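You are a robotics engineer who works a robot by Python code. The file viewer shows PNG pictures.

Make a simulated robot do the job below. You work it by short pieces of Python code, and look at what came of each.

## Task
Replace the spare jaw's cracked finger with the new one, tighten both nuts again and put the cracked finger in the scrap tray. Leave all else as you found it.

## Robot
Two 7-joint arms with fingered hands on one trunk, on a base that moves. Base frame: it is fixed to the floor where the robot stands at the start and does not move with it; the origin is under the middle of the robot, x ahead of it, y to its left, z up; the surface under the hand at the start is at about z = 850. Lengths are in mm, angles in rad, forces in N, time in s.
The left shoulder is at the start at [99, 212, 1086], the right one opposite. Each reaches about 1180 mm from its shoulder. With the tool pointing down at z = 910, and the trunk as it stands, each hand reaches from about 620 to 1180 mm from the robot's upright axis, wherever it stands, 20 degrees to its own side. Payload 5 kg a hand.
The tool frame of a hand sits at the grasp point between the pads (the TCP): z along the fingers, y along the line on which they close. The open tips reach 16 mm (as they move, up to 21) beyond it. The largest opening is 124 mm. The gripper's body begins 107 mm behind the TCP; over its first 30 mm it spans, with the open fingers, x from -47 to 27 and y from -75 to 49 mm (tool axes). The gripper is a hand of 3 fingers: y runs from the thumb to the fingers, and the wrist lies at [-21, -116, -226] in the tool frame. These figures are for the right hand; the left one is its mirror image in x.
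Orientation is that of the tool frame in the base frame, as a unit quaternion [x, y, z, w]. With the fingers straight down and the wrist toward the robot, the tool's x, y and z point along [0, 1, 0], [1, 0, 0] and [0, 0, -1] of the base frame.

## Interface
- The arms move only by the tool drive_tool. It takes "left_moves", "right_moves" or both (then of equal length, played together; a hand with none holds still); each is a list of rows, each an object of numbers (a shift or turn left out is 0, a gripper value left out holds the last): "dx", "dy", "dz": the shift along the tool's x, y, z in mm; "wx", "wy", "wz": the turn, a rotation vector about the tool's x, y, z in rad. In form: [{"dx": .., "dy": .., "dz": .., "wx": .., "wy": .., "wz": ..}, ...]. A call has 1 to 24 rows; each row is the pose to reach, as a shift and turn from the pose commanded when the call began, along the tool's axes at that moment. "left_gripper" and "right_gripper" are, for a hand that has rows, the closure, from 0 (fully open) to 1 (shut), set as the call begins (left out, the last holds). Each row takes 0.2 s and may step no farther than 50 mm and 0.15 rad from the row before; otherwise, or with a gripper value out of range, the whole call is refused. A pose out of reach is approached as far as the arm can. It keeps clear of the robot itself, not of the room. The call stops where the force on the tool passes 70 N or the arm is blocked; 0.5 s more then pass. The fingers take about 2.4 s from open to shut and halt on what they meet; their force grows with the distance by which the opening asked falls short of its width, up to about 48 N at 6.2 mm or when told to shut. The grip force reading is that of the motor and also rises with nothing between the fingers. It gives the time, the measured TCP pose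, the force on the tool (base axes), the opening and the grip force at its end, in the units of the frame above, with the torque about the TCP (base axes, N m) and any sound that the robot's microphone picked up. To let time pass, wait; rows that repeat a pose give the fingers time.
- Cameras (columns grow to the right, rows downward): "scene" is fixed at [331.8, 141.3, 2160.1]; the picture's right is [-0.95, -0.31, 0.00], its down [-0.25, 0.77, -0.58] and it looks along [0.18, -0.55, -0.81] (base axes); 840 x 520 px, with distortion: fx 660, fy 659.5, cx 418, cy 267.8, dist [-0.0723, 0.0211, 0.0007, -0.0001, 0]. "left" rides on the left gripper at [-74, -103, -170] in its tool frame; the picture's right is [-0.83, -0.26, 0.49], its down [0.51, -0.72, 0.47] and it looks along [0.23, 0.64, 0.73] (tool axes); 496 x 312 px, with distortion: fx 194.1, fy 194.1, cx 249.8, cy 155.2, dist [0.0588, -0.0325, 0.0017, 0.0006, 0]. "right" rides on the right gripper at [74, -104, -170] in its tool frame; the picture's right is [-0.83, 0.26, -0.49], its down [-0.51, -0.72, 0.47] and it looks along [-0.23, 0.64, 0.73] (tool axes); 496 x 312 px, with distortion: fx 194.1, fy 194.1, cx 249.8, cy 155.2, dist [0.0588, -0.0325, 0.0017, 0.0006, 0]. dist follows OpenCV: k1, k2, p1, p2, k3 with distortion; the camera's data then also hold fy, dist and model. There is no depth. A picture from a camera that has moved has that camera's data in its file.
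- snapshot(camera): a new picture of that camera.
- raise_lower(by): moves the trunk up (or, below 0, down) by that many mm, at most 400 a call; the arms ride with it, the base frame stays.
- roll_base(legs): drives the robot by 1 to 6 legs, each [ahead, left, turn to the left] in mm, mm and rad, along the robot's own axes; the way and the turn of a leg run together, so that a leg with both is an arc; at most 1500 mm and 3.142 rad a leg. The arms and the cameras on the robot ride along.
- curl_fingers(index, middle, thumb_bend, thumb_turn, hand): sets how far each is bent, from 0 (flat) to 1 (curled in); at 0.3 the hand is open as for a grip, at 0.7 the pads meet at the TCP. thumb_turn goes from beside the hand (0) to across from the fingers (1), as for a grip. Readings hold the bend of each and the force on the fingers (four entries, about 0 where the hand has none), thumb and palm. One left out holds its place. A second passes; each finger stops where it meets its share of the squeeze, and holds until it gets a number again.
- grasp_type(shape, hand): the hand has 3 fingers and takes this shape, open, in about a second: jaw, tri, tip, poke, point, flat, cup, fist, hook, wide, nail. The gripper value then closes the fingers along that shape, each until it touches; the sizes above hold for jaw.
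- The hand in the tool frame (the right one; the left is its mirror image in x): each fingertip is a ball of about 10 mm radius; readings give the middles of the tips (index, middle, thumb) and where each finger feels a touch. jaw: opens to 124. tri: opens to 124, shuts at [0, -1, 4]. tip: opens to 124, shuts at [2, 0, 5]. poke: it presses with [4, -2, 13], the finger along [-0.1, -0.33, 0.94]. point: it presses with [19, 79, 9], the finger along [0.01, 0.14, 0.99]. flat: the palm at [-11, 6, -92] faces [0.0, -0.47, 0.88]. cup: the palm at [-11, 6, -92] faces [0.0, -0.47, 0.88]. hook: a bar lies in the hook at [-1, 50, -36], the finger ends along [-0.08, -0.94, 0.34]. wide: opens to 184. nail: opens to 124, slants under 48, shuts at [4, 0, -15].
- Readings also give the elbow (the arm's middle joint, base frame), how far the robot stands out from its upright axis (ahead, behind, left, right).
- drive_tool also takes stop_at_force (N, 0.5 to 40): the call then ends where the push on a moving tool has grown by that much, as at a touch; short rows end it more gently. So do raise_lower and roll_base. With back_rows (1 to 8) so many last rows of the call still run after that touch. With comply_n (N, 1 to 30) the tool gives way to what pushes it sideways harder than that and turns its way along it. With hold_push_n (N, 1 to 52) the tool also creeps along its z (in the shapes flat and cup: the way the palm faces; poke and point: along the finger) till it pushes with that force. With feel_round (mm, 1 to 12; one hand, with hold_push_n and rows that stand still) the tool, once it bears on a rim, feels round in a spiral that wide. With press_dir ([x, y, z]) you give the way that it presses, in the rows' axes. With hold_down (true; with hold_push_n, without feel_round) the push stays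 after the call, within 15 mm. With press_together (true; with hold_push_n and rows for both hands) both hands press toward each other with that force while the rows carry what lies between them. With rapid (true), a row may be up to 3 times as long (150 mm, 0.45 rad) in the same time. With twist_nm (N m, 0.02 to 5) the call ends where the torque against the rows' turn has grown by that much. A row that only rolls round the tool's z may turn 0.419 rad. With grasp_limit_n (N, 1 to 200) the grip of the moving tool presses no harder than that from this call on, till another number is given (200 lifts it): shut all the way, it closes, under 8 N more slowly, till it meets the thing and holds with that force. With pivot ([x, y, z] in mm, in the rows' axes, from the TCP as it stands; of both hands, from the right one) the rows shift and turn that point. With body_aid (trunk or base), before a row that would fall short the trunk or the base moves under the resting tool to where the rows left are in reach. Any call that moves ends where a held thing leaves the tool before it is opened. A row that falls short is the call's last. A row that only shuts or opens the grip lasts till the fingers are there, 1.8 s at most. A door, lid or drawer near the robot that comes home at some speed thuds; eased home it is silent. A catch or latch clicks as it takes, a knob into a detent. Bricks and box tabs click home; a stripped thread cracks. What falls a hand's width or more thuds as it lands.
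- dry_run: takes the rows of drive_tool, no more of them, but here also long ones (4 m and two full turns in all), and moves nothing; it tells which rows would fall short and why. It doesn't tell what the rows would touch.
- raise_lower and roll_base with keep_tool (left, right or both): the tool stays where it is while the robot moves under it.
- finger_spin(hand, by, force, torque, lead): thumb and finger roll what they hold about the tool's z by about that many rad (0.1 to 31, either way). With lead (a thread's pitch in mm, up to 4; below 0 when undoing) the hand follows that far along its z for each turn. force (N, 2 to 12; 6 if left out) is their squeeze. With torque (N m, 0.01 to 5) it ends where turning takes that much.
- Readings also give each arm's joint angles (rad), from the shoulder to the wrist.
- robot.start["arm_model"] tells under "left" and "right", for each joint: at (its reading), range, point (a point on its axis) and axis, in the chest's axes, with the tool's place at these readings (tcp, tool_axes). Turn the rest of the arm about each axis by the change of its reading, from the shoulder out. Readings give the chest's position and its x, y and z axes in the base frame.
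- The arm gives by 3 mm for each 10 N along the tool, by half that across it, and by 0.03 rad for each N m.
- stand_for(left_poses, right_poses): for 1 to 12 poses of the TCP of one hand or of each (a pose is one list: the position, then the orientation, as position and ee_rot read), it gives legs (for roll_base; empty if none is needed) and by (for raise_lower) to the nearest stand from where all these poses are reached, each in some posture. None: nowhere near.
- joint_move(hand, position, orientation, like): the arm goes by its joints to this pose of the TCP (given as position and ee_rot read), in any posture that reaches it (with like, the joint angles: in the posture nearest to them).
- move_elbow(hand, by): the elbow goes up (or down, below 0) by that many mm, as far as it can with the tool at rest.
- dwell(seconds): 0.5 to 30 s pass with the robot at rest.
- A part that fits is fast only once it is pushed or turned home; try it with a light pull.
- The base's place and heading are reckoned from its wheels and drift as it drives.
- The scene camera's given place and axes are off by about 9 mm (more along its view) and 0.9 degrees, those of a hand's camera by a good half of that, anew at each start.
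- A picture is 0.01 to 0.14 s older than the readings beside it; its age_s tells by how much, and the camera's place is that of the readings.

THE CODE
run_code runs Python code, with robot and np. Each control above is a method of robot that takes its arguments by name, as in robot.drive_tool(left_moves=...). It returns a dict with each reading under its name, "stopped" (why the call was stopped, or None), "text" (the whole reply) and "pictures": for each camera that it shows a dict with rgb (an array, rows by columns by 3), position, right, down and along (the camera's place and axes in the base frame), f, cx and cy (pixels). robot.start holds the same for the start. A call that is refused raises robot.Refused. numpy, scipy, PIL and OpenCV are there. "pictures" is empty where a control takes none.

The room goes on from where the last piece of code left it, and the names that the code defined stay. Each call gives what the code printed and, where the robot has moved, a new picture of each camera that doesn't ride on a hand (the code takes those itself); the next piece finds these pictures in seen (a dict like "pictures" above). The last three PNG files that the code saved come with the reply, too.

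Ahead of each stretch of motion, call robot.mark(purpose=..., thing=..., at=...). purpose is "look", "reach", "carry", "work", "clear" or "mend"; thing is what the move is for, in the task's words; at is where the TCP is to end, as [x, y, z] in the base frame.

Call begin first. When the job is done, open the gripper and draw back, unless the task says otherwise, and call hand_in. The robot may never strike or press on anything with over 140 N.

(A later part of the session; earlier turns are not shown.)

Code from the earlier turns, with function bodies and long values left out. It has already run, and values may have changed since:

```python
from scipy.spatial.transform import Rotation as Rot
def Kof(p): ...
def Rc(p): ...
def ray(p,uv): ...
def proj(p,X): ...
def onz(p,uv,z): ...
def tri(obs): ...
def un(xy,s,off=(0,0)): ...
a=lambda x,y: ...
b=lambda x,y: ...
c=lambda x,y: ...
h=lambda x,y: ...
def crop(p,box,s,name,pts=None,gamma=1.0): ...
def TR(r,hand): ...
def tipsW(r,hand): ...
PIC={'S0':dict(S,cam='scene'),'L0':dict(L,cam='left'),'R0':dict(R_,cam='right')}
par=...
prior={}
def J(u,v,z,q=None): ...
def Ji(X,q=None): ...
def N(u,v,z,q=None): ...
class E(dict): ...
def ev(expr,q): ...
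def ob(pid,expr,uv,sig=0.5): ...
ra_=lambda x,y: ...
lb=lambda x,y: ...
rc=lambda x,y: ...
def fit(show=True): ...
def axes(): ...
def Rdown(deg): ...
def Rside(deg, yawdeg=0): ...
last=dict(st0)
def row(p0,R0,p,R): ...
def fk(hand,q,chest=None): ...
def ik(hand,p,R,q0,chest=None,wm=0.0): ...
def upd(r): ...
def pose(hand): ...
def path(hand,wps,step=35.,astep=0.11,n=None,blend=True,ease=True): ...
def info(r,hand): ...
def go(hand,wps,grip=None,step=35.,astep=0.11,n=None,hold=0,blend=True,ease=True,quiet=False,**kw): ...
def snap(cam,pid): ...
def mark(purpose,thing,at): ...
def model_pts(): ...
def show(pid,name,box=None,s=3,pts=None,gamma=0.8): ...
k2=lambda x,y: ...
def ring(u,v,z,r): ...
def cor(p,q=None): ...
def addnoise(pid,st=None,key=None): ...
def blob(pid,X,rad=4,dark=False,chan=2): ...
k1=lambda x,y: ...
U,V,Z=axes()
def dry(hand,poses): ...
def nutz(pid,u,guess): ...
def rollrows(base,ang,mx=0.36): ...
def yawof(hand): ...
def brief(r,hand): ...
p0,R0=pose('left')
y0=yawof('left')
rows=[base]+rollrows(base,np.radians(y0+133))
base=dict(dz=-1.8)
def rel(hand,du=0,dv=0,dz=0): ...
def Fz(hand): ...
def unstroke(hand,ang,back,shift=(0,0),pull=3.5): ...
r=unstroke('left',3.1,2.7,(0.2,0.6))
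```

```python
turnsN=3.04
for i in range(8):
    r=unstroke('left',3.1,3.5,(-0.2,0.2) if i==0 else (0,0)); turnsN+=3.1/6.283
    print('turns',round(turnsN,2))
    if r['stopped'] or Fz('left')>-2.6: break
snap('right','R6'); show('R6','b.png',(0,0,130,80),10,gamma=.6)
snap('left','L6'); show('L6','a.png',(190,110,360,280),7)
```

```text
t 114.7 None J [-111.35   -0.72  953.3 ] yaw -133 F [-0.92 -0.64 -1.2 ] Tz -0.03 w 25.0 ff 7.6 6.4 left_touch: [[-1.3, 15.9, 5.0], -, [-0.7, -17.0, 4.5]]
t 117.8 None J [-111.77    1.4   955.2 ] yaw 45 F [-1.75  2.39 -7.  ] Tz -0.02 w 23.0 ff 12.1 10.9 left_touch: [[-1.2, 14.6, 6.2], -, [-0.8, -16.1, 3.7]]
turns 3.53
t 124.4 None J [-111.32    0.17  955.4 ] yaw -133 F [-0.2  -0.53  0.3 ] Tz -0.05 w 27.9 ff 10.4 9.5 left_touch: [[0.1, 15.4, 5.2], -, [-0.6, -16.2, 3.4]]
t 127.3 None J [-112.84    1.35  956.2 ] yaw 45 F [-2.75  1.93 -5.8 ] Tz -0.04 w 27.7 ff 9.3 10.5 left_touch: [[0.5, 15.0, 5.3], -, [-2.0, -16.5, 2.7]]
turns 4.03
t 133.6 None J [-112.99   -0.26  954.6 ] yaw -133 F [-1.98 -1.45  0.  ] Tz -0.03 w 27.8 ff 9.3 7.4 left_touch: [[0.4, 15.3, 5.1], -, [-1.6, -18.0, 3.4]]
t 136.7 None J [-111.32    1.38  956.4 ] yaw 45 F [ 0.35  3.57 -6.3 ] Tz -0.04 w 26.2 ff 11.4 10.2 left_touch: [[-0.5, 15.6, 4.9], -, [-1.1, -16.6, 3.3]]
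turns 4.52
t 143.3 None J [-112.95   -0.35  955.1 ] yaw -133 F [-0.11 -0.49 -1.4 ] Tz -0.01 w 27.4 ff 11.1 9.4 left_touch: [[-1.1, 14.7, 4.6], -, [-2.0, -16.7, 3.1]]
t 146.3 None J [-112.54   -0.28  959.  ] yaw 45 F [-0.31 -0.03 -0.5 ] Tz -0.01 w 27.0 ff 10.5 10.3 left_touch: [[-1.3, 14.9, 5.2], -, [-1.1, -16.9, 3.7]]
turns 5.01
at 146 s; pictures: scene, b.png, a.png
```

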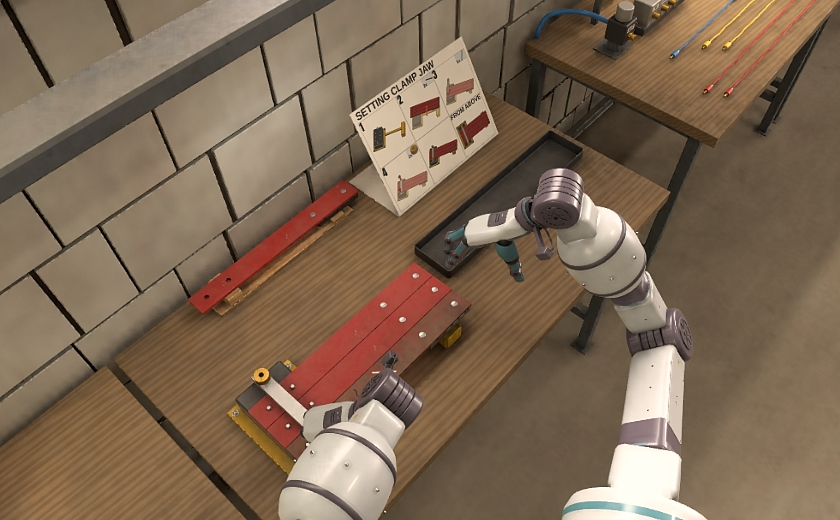

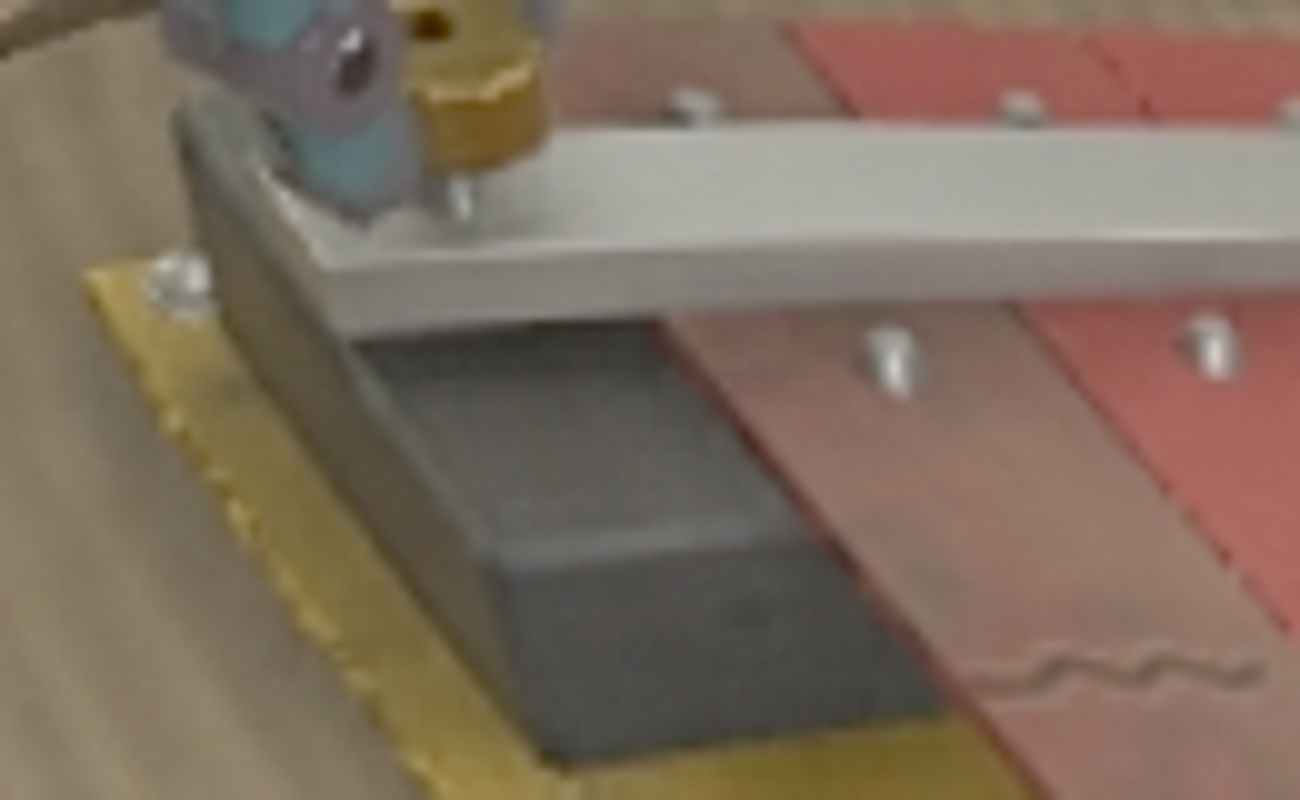

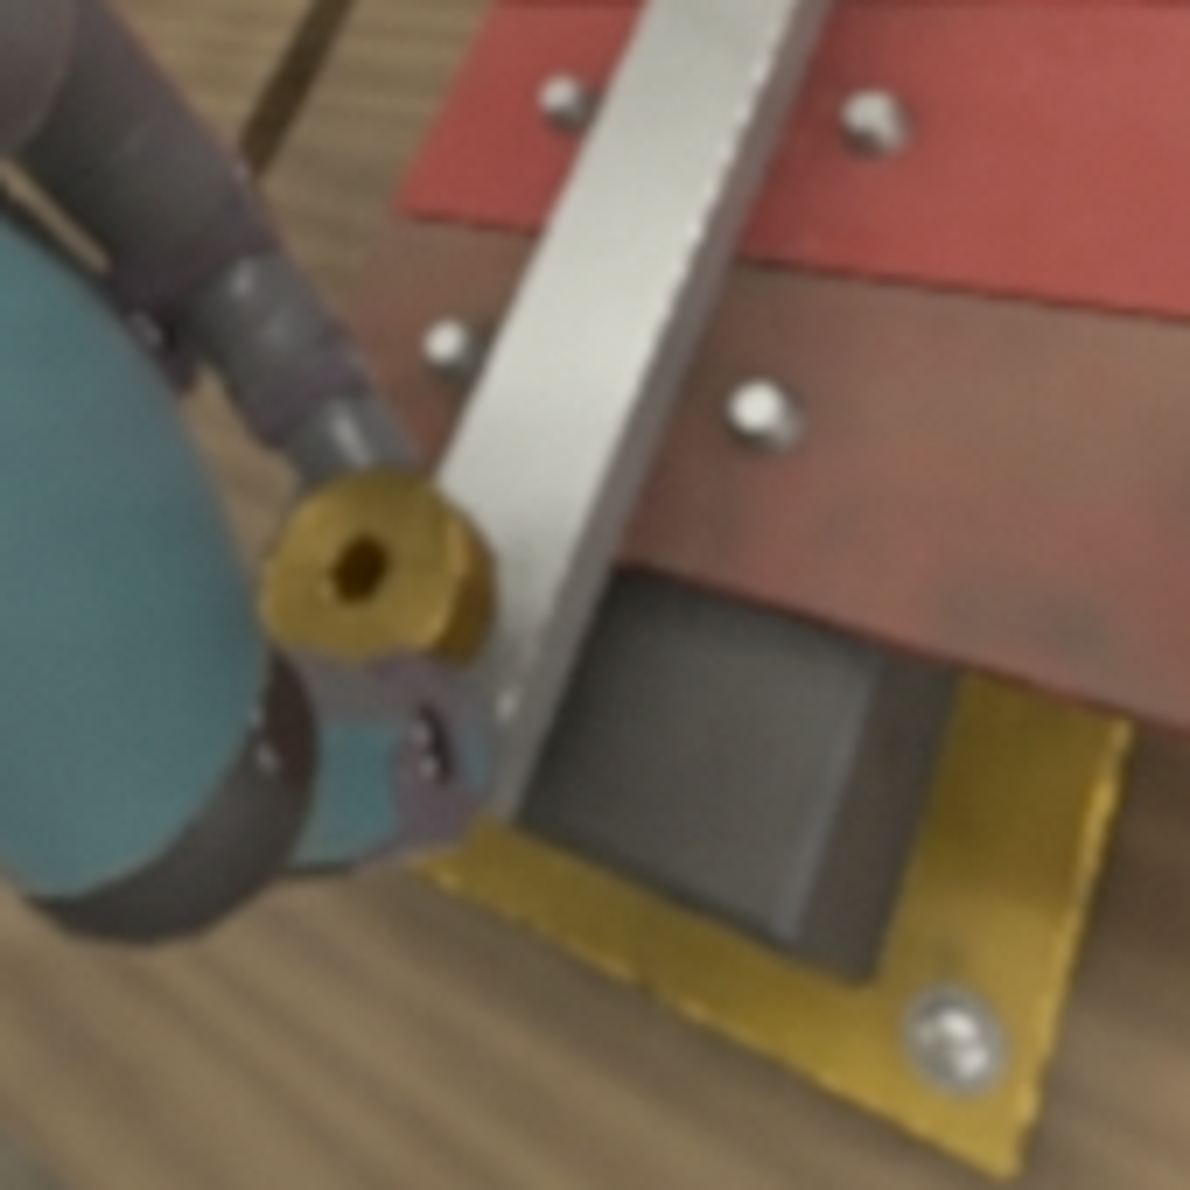

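```python
pc=cor(PIC['L0'])
for uv in[h(870,130),h(866,400),h(858,800)]: print('left edge',Ji(onz(pc,uv,850)))
addnoise('L6')
k1=lambda x,y:un((x,y),7,(190,110))
mark('carry','near nut',J(-110,135,868))
r=go('left',[(pose('left')[0]+Z*16,None)],n=3,ease=False); 
assert Fz('left')>-2.5
snap('right','R7'); show('R7','b.png',(0,0,130,80),10,gamma=.6)
```

```text
left edge [422.94 186.04 850.  ]
left edge [ 58.92 184.15 850.  ]
left edge [-221.59  186.46  850.  ]
left t 147.2 stop: None J [-111.36    1.47  974.7 ] z_J [0.004, 0.001, -1.0] y_J [0.713, 0.701, 0.004]
   F [-0.19 -0.31 -0.5 ] T [0.02 0.03 0.  ] w 27.0 g 11.8 bend [0.61, 1.0, 0.6, 1.0] ff [10.5, 0.1, 0.0, 0.0, 10.4, 0.1]
   tips [[-2.9, 21.7, 4.9], [11.8, -3.1, -71.0], [-1.3, -25.2, 2.8]] q [2.588, -0.01, -1.691, 1.733, 1.365, -1.698, 2.053] chest [82.3, 0.4, 1100.8]
   >> left_touch: [[-1.8, 15.2, 4.5], -, [-2.2, -17.1, 3.1]]
   >> left joints allow a turn about the tool's z of: [4.538, -1.571]
at 147 s; pictures: scene, b.png
```

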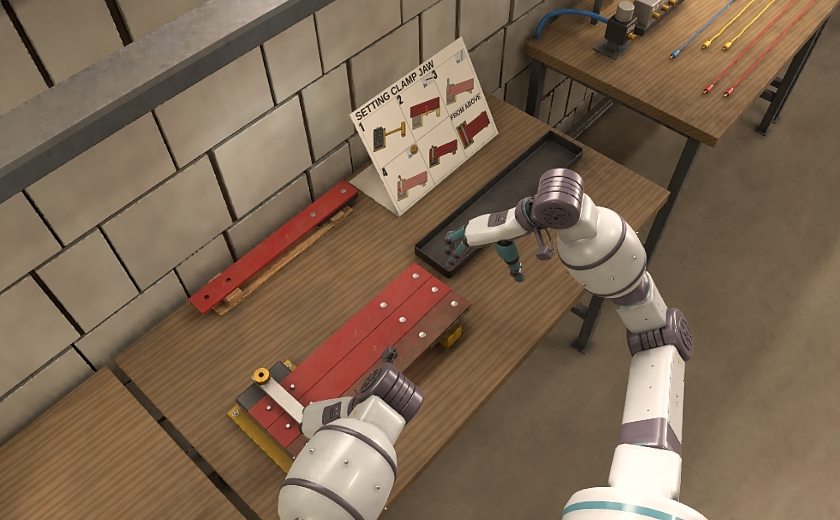

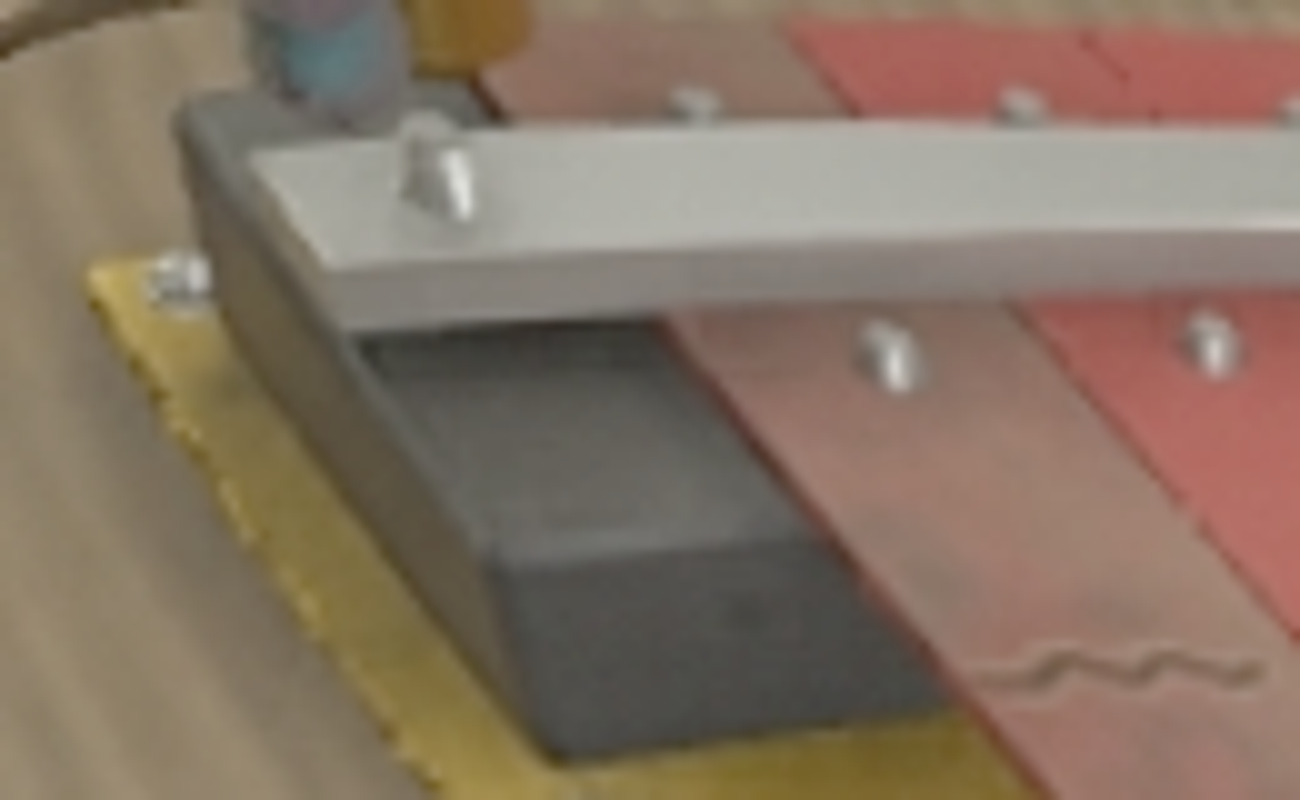

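```python
mark('carry','near nut',J(-90,135,868))
print(dry('left',[(J(-100,60,980),Rdown(25)),(J(-90,135,940),Rdown(0)),(J(-90,135,866),Rdown(0))]))
r=go('left',[(J(-100,70,980),Rdown(22)),(J(-90,135,950),Rdown(0)),(J(-90,135,877),Rdown(0))])
r=go('left',[(J(-90,135,862),Rdown(0))],n=6,ease=False,stop_at_force=2.5)
snap('left','L7'); show('L7','a.png')
```

```text
every row is in reach
left t 149.9 stop: None J [-91.43 132.63 878.2 ] z_J [-0.004, 0.0, -1.0] y_J [1.0, 0.002, -0.004]
   F [-0.3   0.41 -0.7 ] T [-0.03  0.02 -0.02] w 27.0 g 12.0 bend [0.61, 1.0, 0.6, 1.0] ff [10.4, 0.0, 0.0, 0.1, 10.4, 0.0]
   tips [[-2.9, 21.7, 4.9], [11.8, -3.1, -71.0], [-1.3, -25.2, 2.8]] q [2.416, 0.393, -1.775, 1.908, 1.103, -1.124, 1.253] chest [82.8, -0.5, 1099.2]
   >> left_touch: [[-1.4, 15.4, 4.9], -, [-2.5, -17.1, 3.6]]
   >> left joints allow a turn about the tool's z of: [3.665, -2.094]
left t 151.6 stop: stopped in row 6 (left hand): the force on the tool changed by as much as was asked; the commanded pose now lies on the row's line, as far along as the tool got J [-90.67 135.29 867.1 ] z_J [-0.004, 0.0, -1.0] y_J [1.0, 0.002, -0.004]
   F [-0.29  0.64  0.  ] T [0.02 0.02 0.  ] w 26.5 g 12.1 bend [0.62, 1.0, 0.6, 1.0] ff [10.9, 0.0, 0.0, 0.1, 11.0, 0.0]
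   tips [[-2.2, 21.2, 4.8], [11.8, -3.1, -71.0], [0.7, -24.8, 3.0]] q [2.398, 0.394, -1.778, 1.906, 1.084, -1.121, 1.257] chest [83.0, -0.7, 1099.2]
   >> left_touch: [[-0.7, 14.6, 4.7], -, [-2.6, -16.9, 3.3]]
   >> left joints allow a turn about the tool's z of: [3.665, -2.094]
   >> stopped in row 6 (left hand): the force on the tool changed by as much as was asked; the commanded pose now lies on the row's line, as far along as the tool got
at 152 s; pictures: scene, a.png
```

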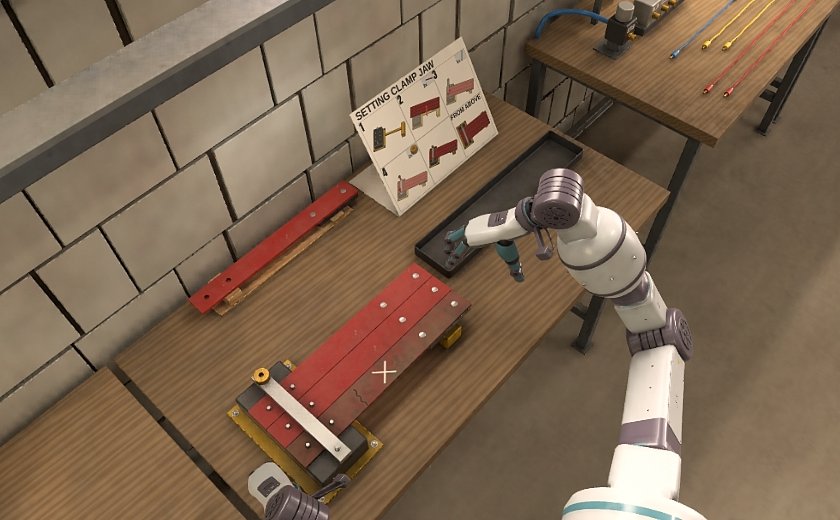

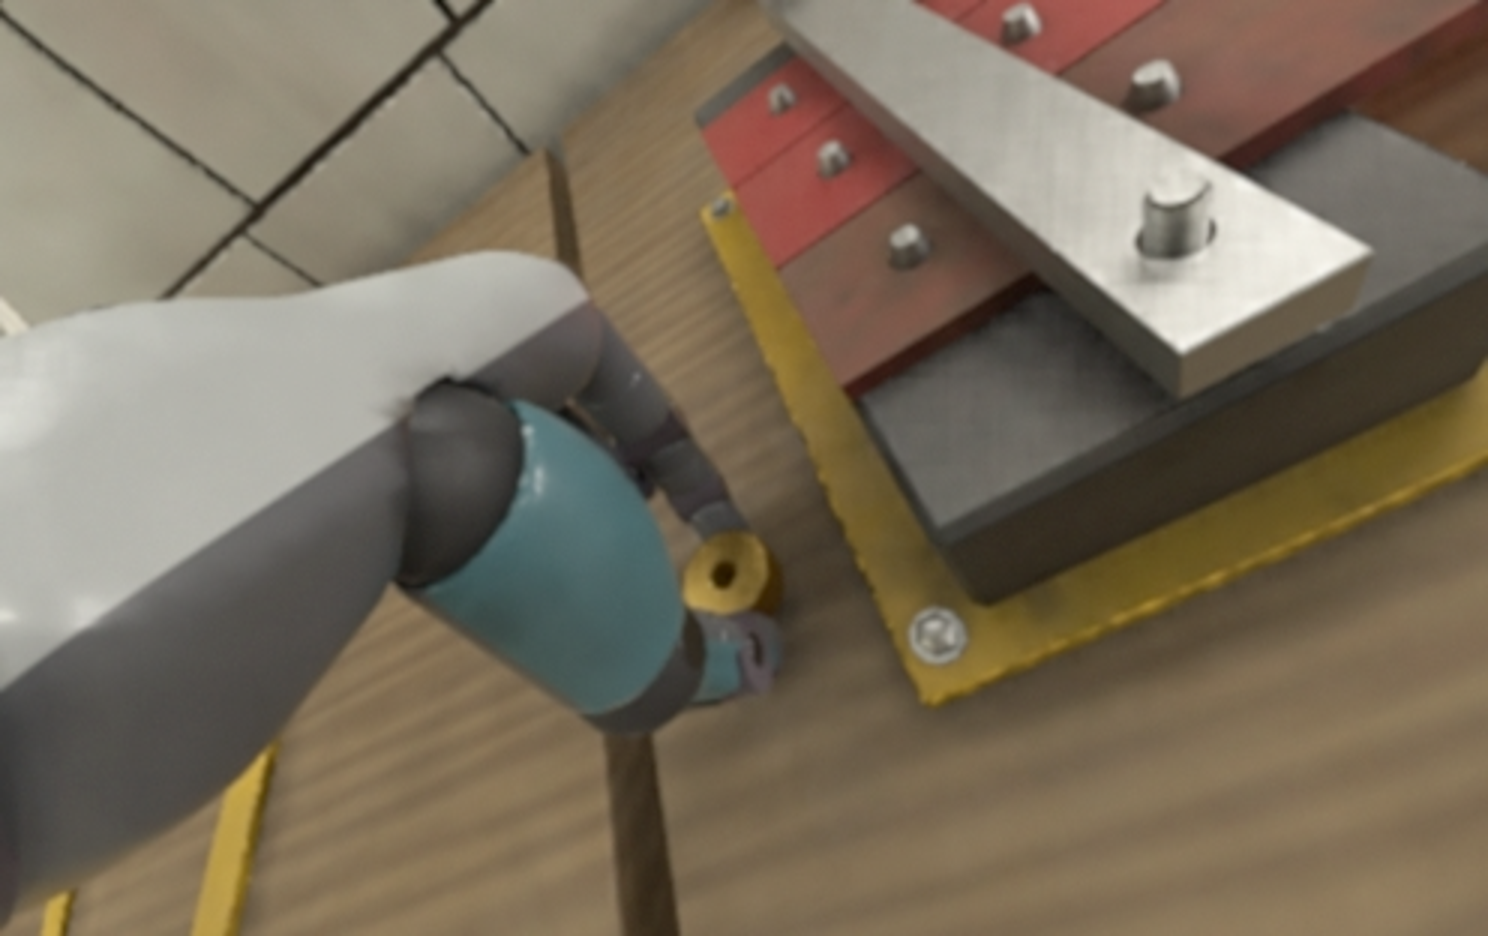

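```python
nutA=pose('left'); nutA_q=list(last['left_joint angles'])
mark('clear','near nut',J(-90,135,960))
rows=[dict(dz=0)]+path('left',[(J(-88,133,950),Rdown(0))],ease=False,n=3)
p0,R0=pose('left')
rows=[dict(dz=0),dict(dz=-12)]
r=upd(robot.drive_tool(left_moves=rows,left_gripper=0.58))
snap('left','L7b')
mark('reach','far nut',J(par['s'],0,949))
r=go('left',[(J(-85,130,965),Rdown(-8)),(J(30,60,1000),Rdown(-40)),(J(par['s'],0,985),Rdown(-65))],step=40)
snap('left','L8'); show('L8','a.png',pts=np.r_[model_pts()[1],tipsW(last,'left')])
show('L7b','b.png',(200,0,496,250),5)
```

```text
left t 156.7 stop: None J [112.19   0.88 986.  ] z_J [0.006, -0.008, -1.0] y_J [0.42, -0.907, 0.01]
   F [-0.28 -0.35  0.3 ] T [ 0.02 -0.02  0.01] w 51.3 g 0.2 bend [0.52, 0.93, 0.53, 1.0] ff [0.0, 0.1, 0.1, 0.1, 0.0, 0.1]
   tips [[-0.3, 36.3, 5.3], [11.5, -3.7, -57.0], [0.6, -36.7, 2.7]] q [2.323, -0.18, -1.443, 0.695, 1.983, -1.22, -0.726] chest [84.9, -0.3, 1094.0]
   >> left joints allow a turn about the tool's z of: [0.175, -2.094]
at 157 s; pictures: scene, a.png, b.png
```

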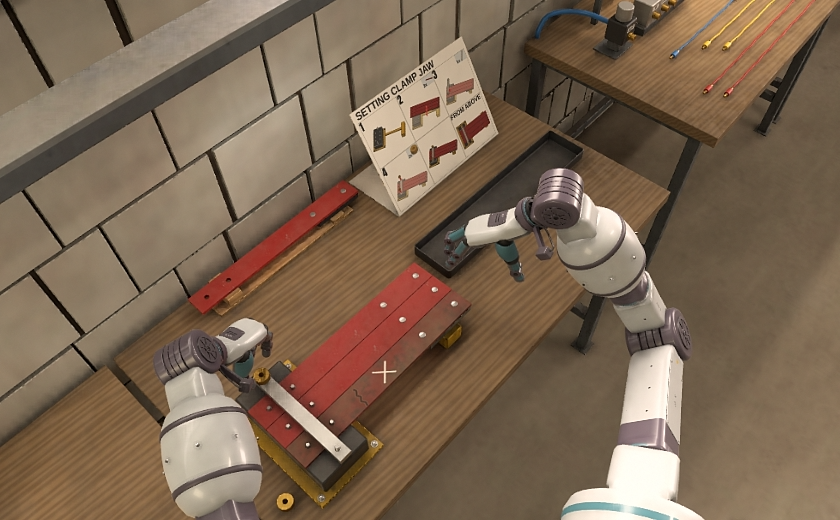

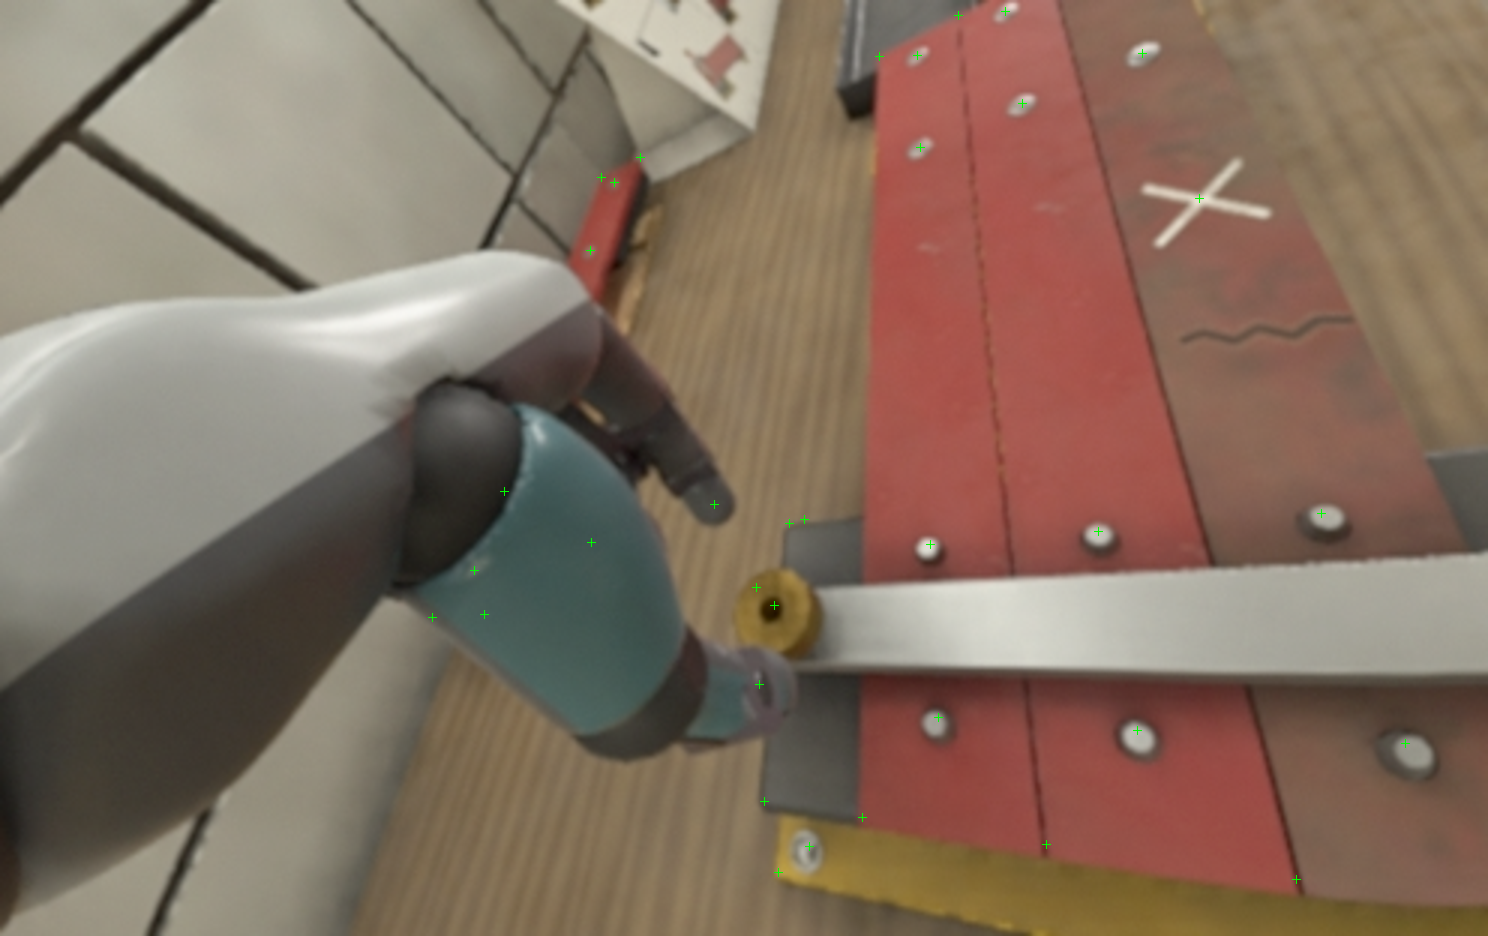

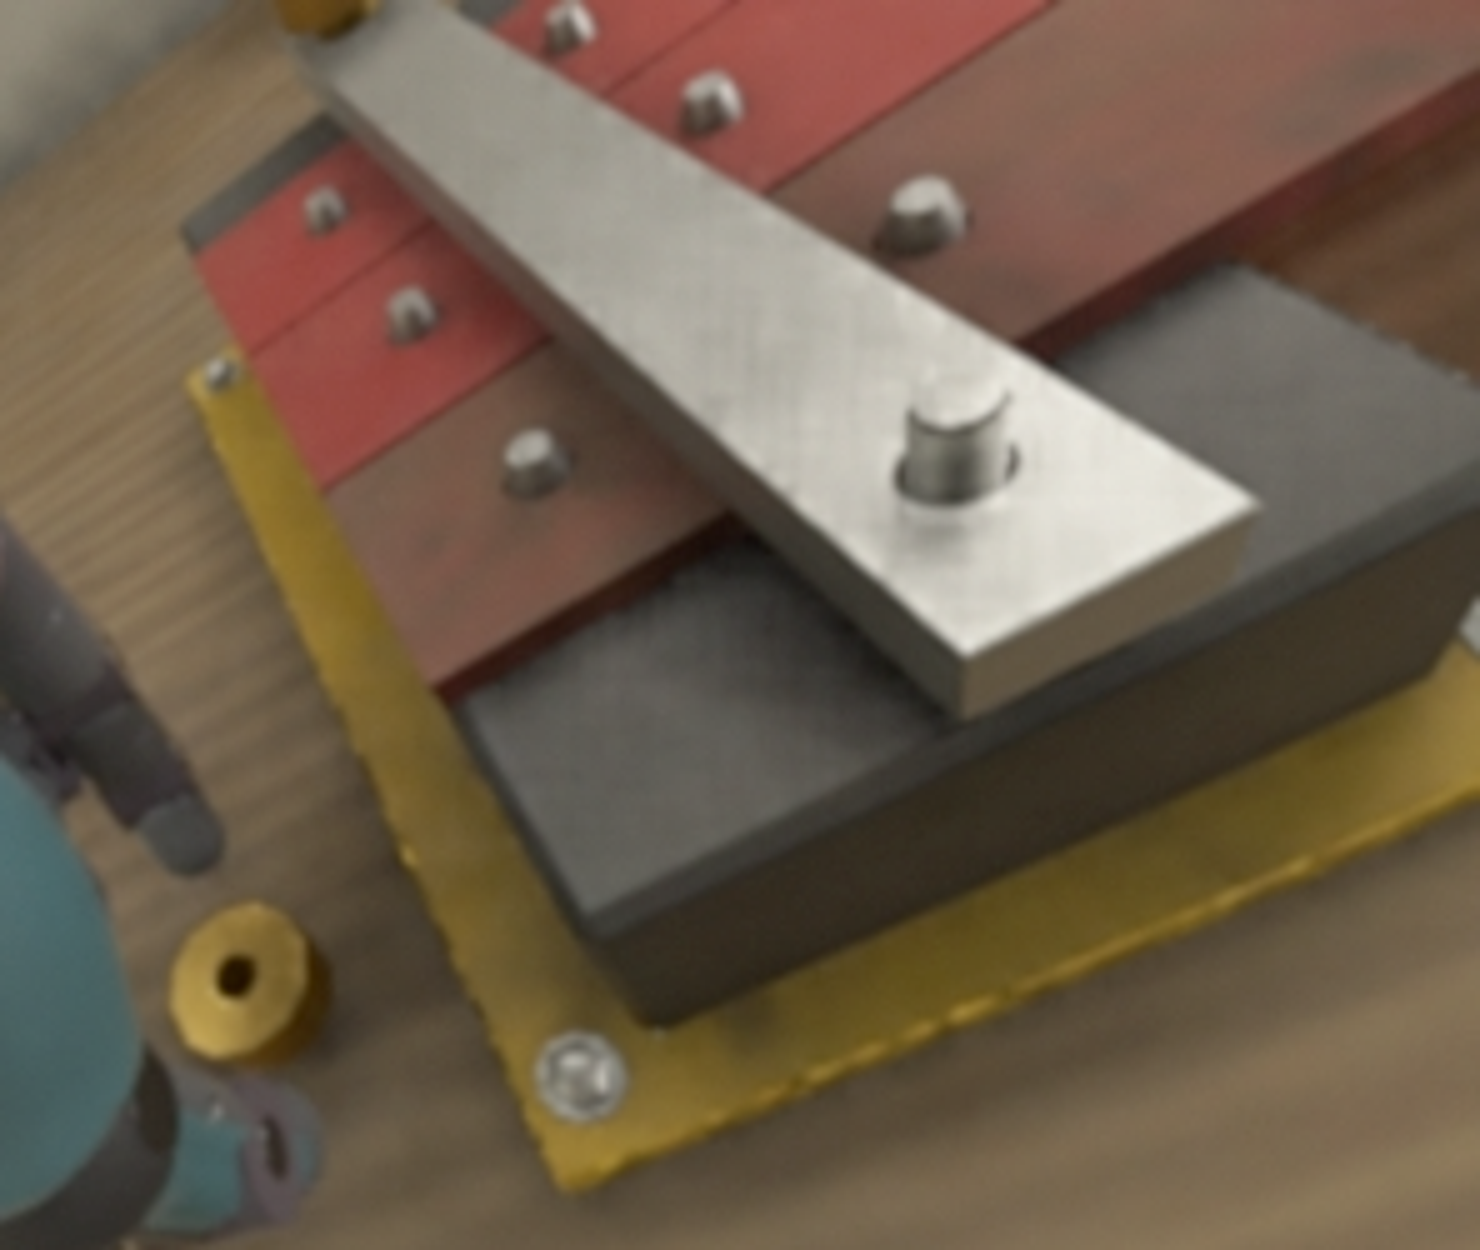

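```python
par.update(zpt=926.,zst=944.,au=-90.,av=135.,az=872.)
addnoise('L7b');addnoise('L8')
k=lambda x,y:un((x,y),7,(190,110))
for e,uv,sg in [('J(-w,d,zpt)',k(445,343),.4),('J(-w,-d,zpt)',k(757,405),.4),('J(0,d,zpt)',k(559,95),.4),('J(0,-d,zpt)',k(868,115),.4),('J(-su,-sv2,zs)',k(953,1040),.4),('J(-w/2,v0,zf)',k(394,211),.6)]: ob('L6',e,uv,sg)
k=lambda x,y:un((x,y),5,(200,0))
for e,uv,sg in [('J(-w,d,zpt)',k(534,445),.5),('J(-w,-d,zpt)',k(926,196),.6),('J(0,d,zpt)',k(410,298),.6),('J(-su,sv,zs)',k(582,1076),.4),('J(su,sv,zs)',k(221,374),.5),('J(-w/2,v0,zf)',k(326,494),.5),('J(w/2,v0,zf)',k(247,358),.6),
 ('J(-w-hw,v0,zf)',k(432,688),.6),('J(-barL,barW,zbar)',k(963,658),.8),('J(-barL,-barW,zbar)',k(1260,505),.8),('J(-barL,barW,zf)',k(958,722),.8),('J(-s,0,zbar)',k(957,465),.8),('J(-s,0,zst)',k(958,395),1.),('J(au,av,az)',k(237,975),.3),('J(-bu,bv,zpl)',k(655,1030),1.)]: ob('L7b',e,uv,sg)
for e,uv,sg in [('J(s,0,znut)',h(771,608),.35),('J(w,d,zpt)',h(934,724),.35),('J(0,d,zpt)',h(1138,739),.35),('J(-w,d,zpt)',h(1413,753),.4),('J(w,-d,zpt)',h(928,547),.35),('J(0,-d,zpt)',h(1099,534),.35),('J(-w,-d,zpt)',h(1327,517),.4),
 ('J(su,sv,zs)',h(806,851),.4),('J(xu,xv,zf)',h(1201,200),.35),('J(w/2,v0,zf)',h(1046,855),.6),('J(-w/2,v0,zf)',h(1302,893),.6),('J(w+hw,v0,zf)',h(858,824),.6)]: ob('L8',e,uv,sg)
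for e in['J(-w,ra,zr)','J(0,ra,zr)','J(w,ra,zr)','J(w,rb,zr)']:
    c0,d=blob('L8',ev(e,par),5); ob('L8',e,c0,.5)
prior['az']=(871.5,1.5)
def fitq():
    fit(False); global U,V,Z; U,V,Z=axes()
    print({k:round(float(v),3) for k,v in par.items() if '_' not in k})
fitq()
def truepose(pid):
    p=PIC[pid]; k=p['nz']; e=np.array([par[f'{k}_{i}'] for i in range(6)]); t,R=TR(p['st'],p['cam']); return t+e[:3],Rot.from_rotvec(e[3:]/1000).as_matrix()@R
print(Ji(truepose('L8')[0]),Ji(pose('left')[0]))
for pid in('L6','L7b','L8'): print(pid,np.array([par[f'{pid}_{i}'] for i in range(6)]))
```

```text
{'ox': 745.158, 'oy': -293.812, 'yaw': -0.425, 'zf': 917.754, 'zb': 908.296, 'zbar': 931.143, 'znut': 952.715, 'zpin': 922.372, 'zpl': 858.472, 's': 112.127, 'w': 59.014, 'd': 32.637, 'v0': 66.072, 'v1': -440.639, 'ra': -306.163, 'rb': -414.207, 'zr': 918.426, 'bu': 133.12, 'bv': 65.229, 'barL': 134.443, 'barW': 15.306, 'pu': 149.569, 'pv': 91.884, 'su': 135.223, 'sv': 79.895, 'zs': 858.545, 'nx': 1069.439, 'ny': -536.97, 'nyaw': -0.427, 'nz': 898.352, 'hw': 29.133, 'zt': 850.0, 'scene0': 0.662, 'scene1': -1.227, 'scene2': -12.283, 'scene3': -0.01, 'scene4': 0.011, 'scene5': -0.014, 'left0': 2.885, 'left1': 2.958, 'left2': 5.462, 'left3': 0.006, 'left4': -0.003, 'left5': 0.008, 'right0': -0.53, 'right1': 2.84, 'right2': 1.489, 'right3': 0.008, 'right4': 0.004, 'right5': 0.001, 'bv2': 57.088, 'sv2': 71.728, 'pv2': 83.447, 'dv': 0.0, 'xu': -59.767, 'xv': -186.64, 'zpt': 923.944, 'zst': 943.242, 'au': -90.925, 'av': 133.605, 'az': 871.5}
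[111.17  -1.69 984.87] [111.04  -0.82 986.  ]
L6 [ 0.29  0.03 -0.1   0.06 -0.45  0.11]
L7b [-0.89  0.03  0.37  0.06  0.03 -0.54]
L8 [-0.23 -0.85 -1.13 -0.29 -0.28  1.39]
at 157 s; pictures: none, as the robot has not moved
```

```python
def corr(pid):  # offset from read pose to model pose
    return truepose(pid)[0]-np.array(PIC[pid]['st'][PIC[pid]['cam']+'_position'])
off=corr('L8')
r=go('left',[(J(par['s'],0,965)-off,Rdown(-65)),(J(par['s'],0,948.7)-off,Rdown(-65))],step=16)
mark('work','far nut',J(par['s'],0,949))
r=upd(robot.drive_tool(left_moves=[dict(dz=0)],left_gripper=1.0,grasp_limit_n=30)); brief(r,'left')
for i in range(3):
    r=upd(robot.drive_tool(left_moves=[dict(wz=-0.03),dict(wz=-0.06)],twist_nm=1.2)); brief(r,'left')
    if i>0 and abs(last['left_wrist_torque'][2])<0.06: break
```

```text
left t 157.8 stop: None J [110.93  -0.1  950.5 ] z_J [-0.002, 0.004, -1.0] y_J [0.426, -0.905, -0.004]
   F [ 0.75 -0.21  0.1 ] T [ 0.02 -0.01  0.02] w 51.3 g 0.0 bend [0.52, 0.93, 0.53, 1.0] ff [0.1, 0.0, 0.0, 0.1, 0.0, 0.0]
   tips [[-0.3, 36.3, 5.3], [11.5, -3.7, -57.0], [0.6, -36.7, 2.7]] q [2.279, -0.171, -1.452, 0.721, 1.946, -1.192, -0.714] chest [84.9, -0.4, 1094.0]
   >> left joints allow a turn about the tool's z of: [0.175, -2.094]
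t 159.7 None J [111.79  -1.03 949.1 ] yaw -65 F [ 0.91 -2.   -0.1 ] Tz 0.06 w 20.5 ff 30.3 28.0 left_touch: [[-1.5, 14.1, 6.3], -, [-0.6, -16.8, 2.9]]
t 160.4 None J [111.38  -1.33 949.2 ] yaw -62 F [ 1.38 -2.56 -0.7 ] Tz -0.04 w 20.0 ff 31.2 27.9 left_touch: [[-2.5, 14.5, 5.2], -, [0.9, -16.4, 3.2]]
t 161.1 None J [111.69  -1.3  949.3 ] yaw -58 F [-0.89 -2.16  0.3 ] Tz 0.0 w 19.5 ff 30.7 28.6 left_touch: [[-1.9, 13.8, 6.9], -, [1.3, -17.4, 3.2]]
at 161 s; pictures: scene
```

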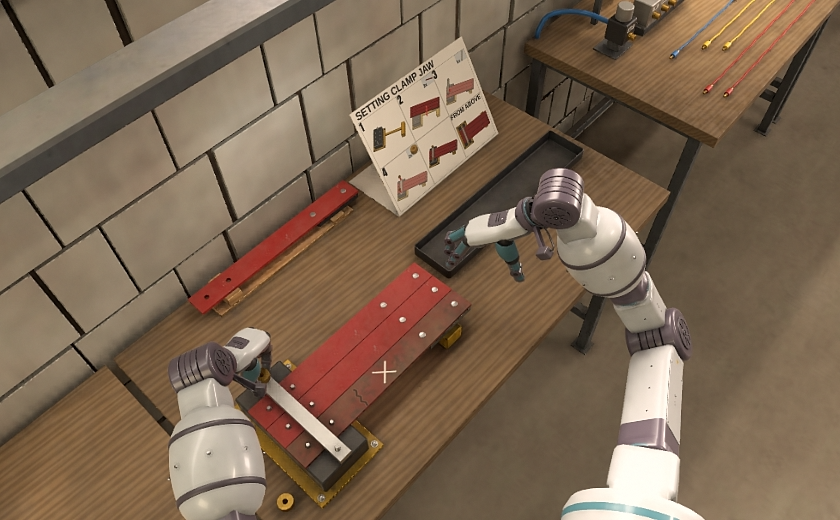

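```python
snap('left','L9')
print(dry('left',[(pose('left')[0],Rdown(d)) for d in(-30,0,30,45,52)]))
r=upd(robot.drive_tool(left_moves=[dict(wz=-0.1),dict(wz=-0.25)],twist_nm=1.0)); brief(r,'left')
snap('left','L10')
show('L9','a.png',(210,160,290,230),12);show('L10','b.png',(210,160,290,230),12)
```

```text
every row is in reach
t 161.9 None J [112.69  -0.84 949.6 ] yaw -44 F [ 3.05 -2.13 -0.1 ] Tz 0.0 w 19.6 ff 31.0 27.1 left_touch: [[-2.3, 14.1, 5.8], -, [0.6, -16.7, 3.7]]
at 162 s; pictures: scene, a.png, b.png
```

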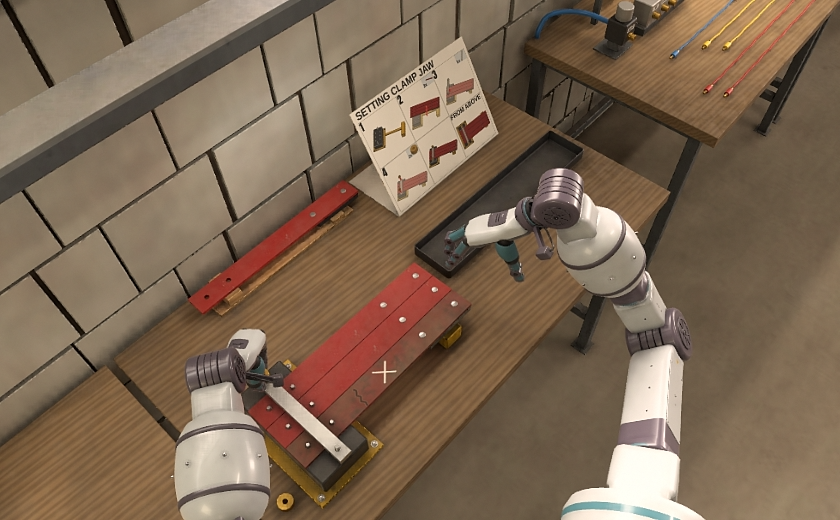

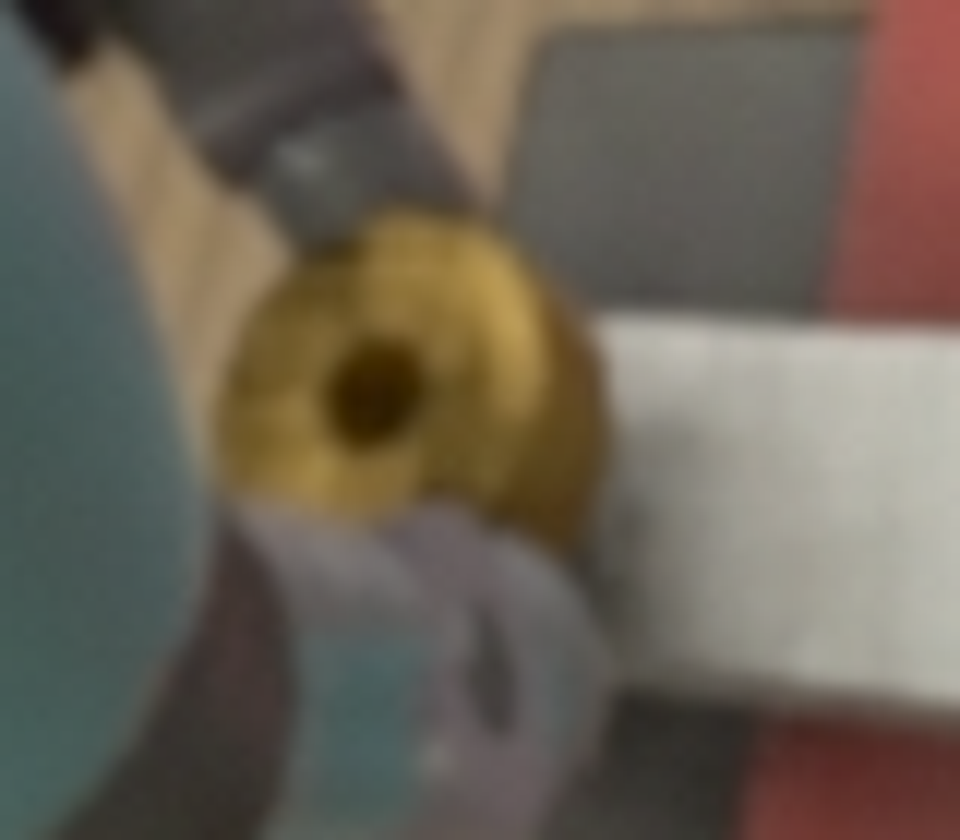

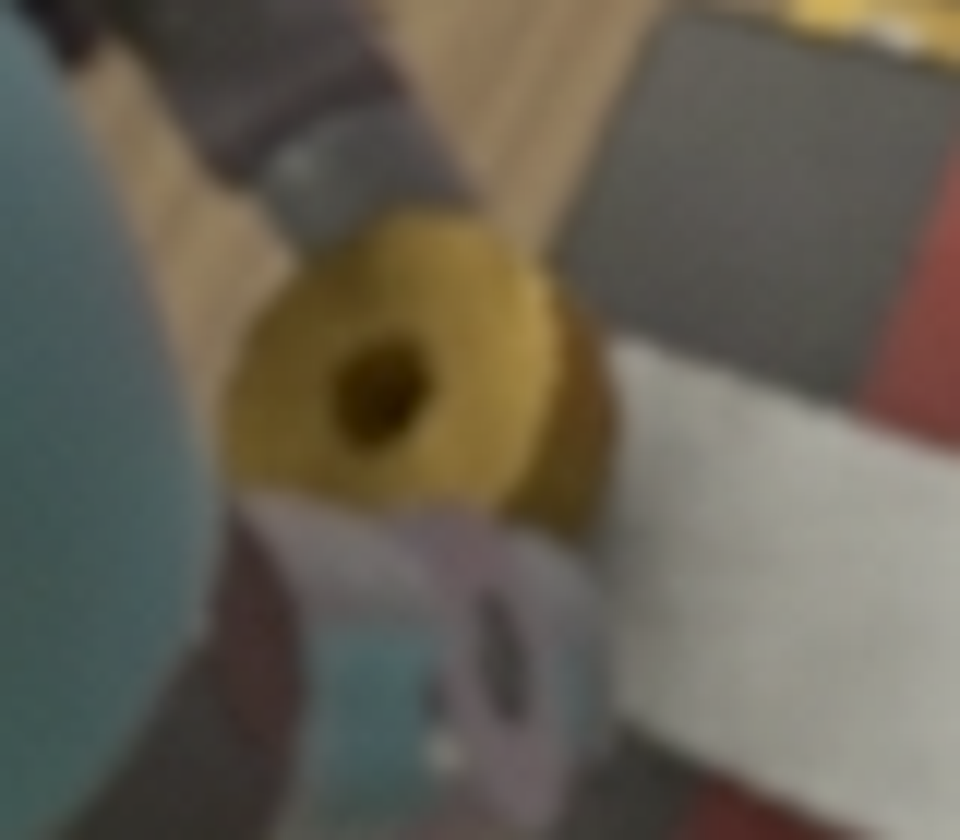

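```python
base=rel('left',0.6,-0.5,0.4)
r=upd(robot.drive_tool(left_moves=[base]+rollrows(base,-np.radians(51+44)),grasp_limit_n=12)); brief(r,'left')
turnsF=116/360; back=0
ANG=np.radians(118)
for i in range(16):
    pull=3.5 if turnsF+118/360>4.1 else 0
    lead=1.5*ANG/(2*np.pi)
    base=rel('left',0,0,-back)
    r=upd(robot.drive_tool(left_moves=[dict(dz=0)]+([base] if back else [])+rollrows(base,ANG),left_gripper=0.63))
    r=upd(robot.drive_tool(left_moves=[dict(dz=0)],left_gripper=1.0,grasp_limit_n=12))
    if i<2: brief(r,'left')
    rows=[dict(dz=-lead)]+rollrows(dict(dz=-lead),-ANG)
    if pull: rows+=[dict(rows[-1],dz=-lead-pull)]
    r=upd(robot.drive_tool(left_moves=rows)); brief(r,'left'); back=pull
    turnsF+=118/360
    F=np.array(last['left_ft_force'])
    if r['stopped'] or np.linalg.norm(F[:2])>9 or (pull and F[2]>-2.6) or i==3: break
print(turnsF)
snap('right','R8'); print(nutz('R0',par['s'],952),nutz('R8',par['s'],954)); show('R8','b.png',(110,0,210,60),12,gamma=.6)
snap('left','L11'); show('L11','a.png',(210,160,290,230),12)
```

```text
t 163.9 None J [112.23   1.14 952.4 ] yaw 52 F [-0.91  4.2   1.5 ] Tz -0.04 w 22.9 ff 13.5 12.1 left_touch: [[-1.5, 13.7, 6.5], -, [-0.6, -18.5, 3.1]]
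t 170.0 None J [112.52  -0.7  951.1 ] yaw -67 F [ 1.75 -0.96  0.8 ] Tz 0.01 w 26.8 ff 7.8 6.5 left_touch: [[0.4, 14.6, 5.4], -, [-1.8, -18.7, 3.5]]
t 174.3 None J [113.58   0.11 952.7 ] yaw 51 F [-0.    2.19 -4.8 ] Tz 0.0 w 24.8 ff 10.6 8.4 left_touch: [[-1.6, 13.4, 4.8], -, [0.1, -18.8, 2.3]]
t 179.5 None J [111.84  -0.9  951.2 ] yaw -66 F [ 0.79  0.69 -0.2 ] Tz 0.04 w 28.4 ff 10.8 10.4 left_touch: [[-1.0, 15.4, 4.7], -, [-0.2, -19.4, 2.5]]
t 181.7 None J [112.45  -0.3  952.6 ] yaw 51 F [3.25 0.81 0.8 ] Tz -0.04 w 29.0 ff 11.5 9.8 left_touch: [[-1.7, 15.1, 5.4], -, [-1.1, -17.4, 1.5]]
t 190.1 None J [112.66   1.66 953.3 ] yaw 51 F [-0.23  2.2  -0.2 ] Tz -0.07 w 26.1 ff 11.5 10.1 left_touch: [[-1.3, 13.9, 5.3], -, [-0.7, -17.3, 2.4]]
t 197.2 None J [112.01   1.15 954.4 ] yaw 51 F [-4.03  4.54 -0.5 ] Tz -0.04 w 27.1 ff 9.8 9.8 left_touch: [[-1.1, 14.0, 4.9], -, [1.5, -16.8, 2.4]]
1.6333333333333333
[112.1    0.02 952.38] [111.37   0.62 961.07]
at 197 s; pictures: scene, b.png, a.png
```

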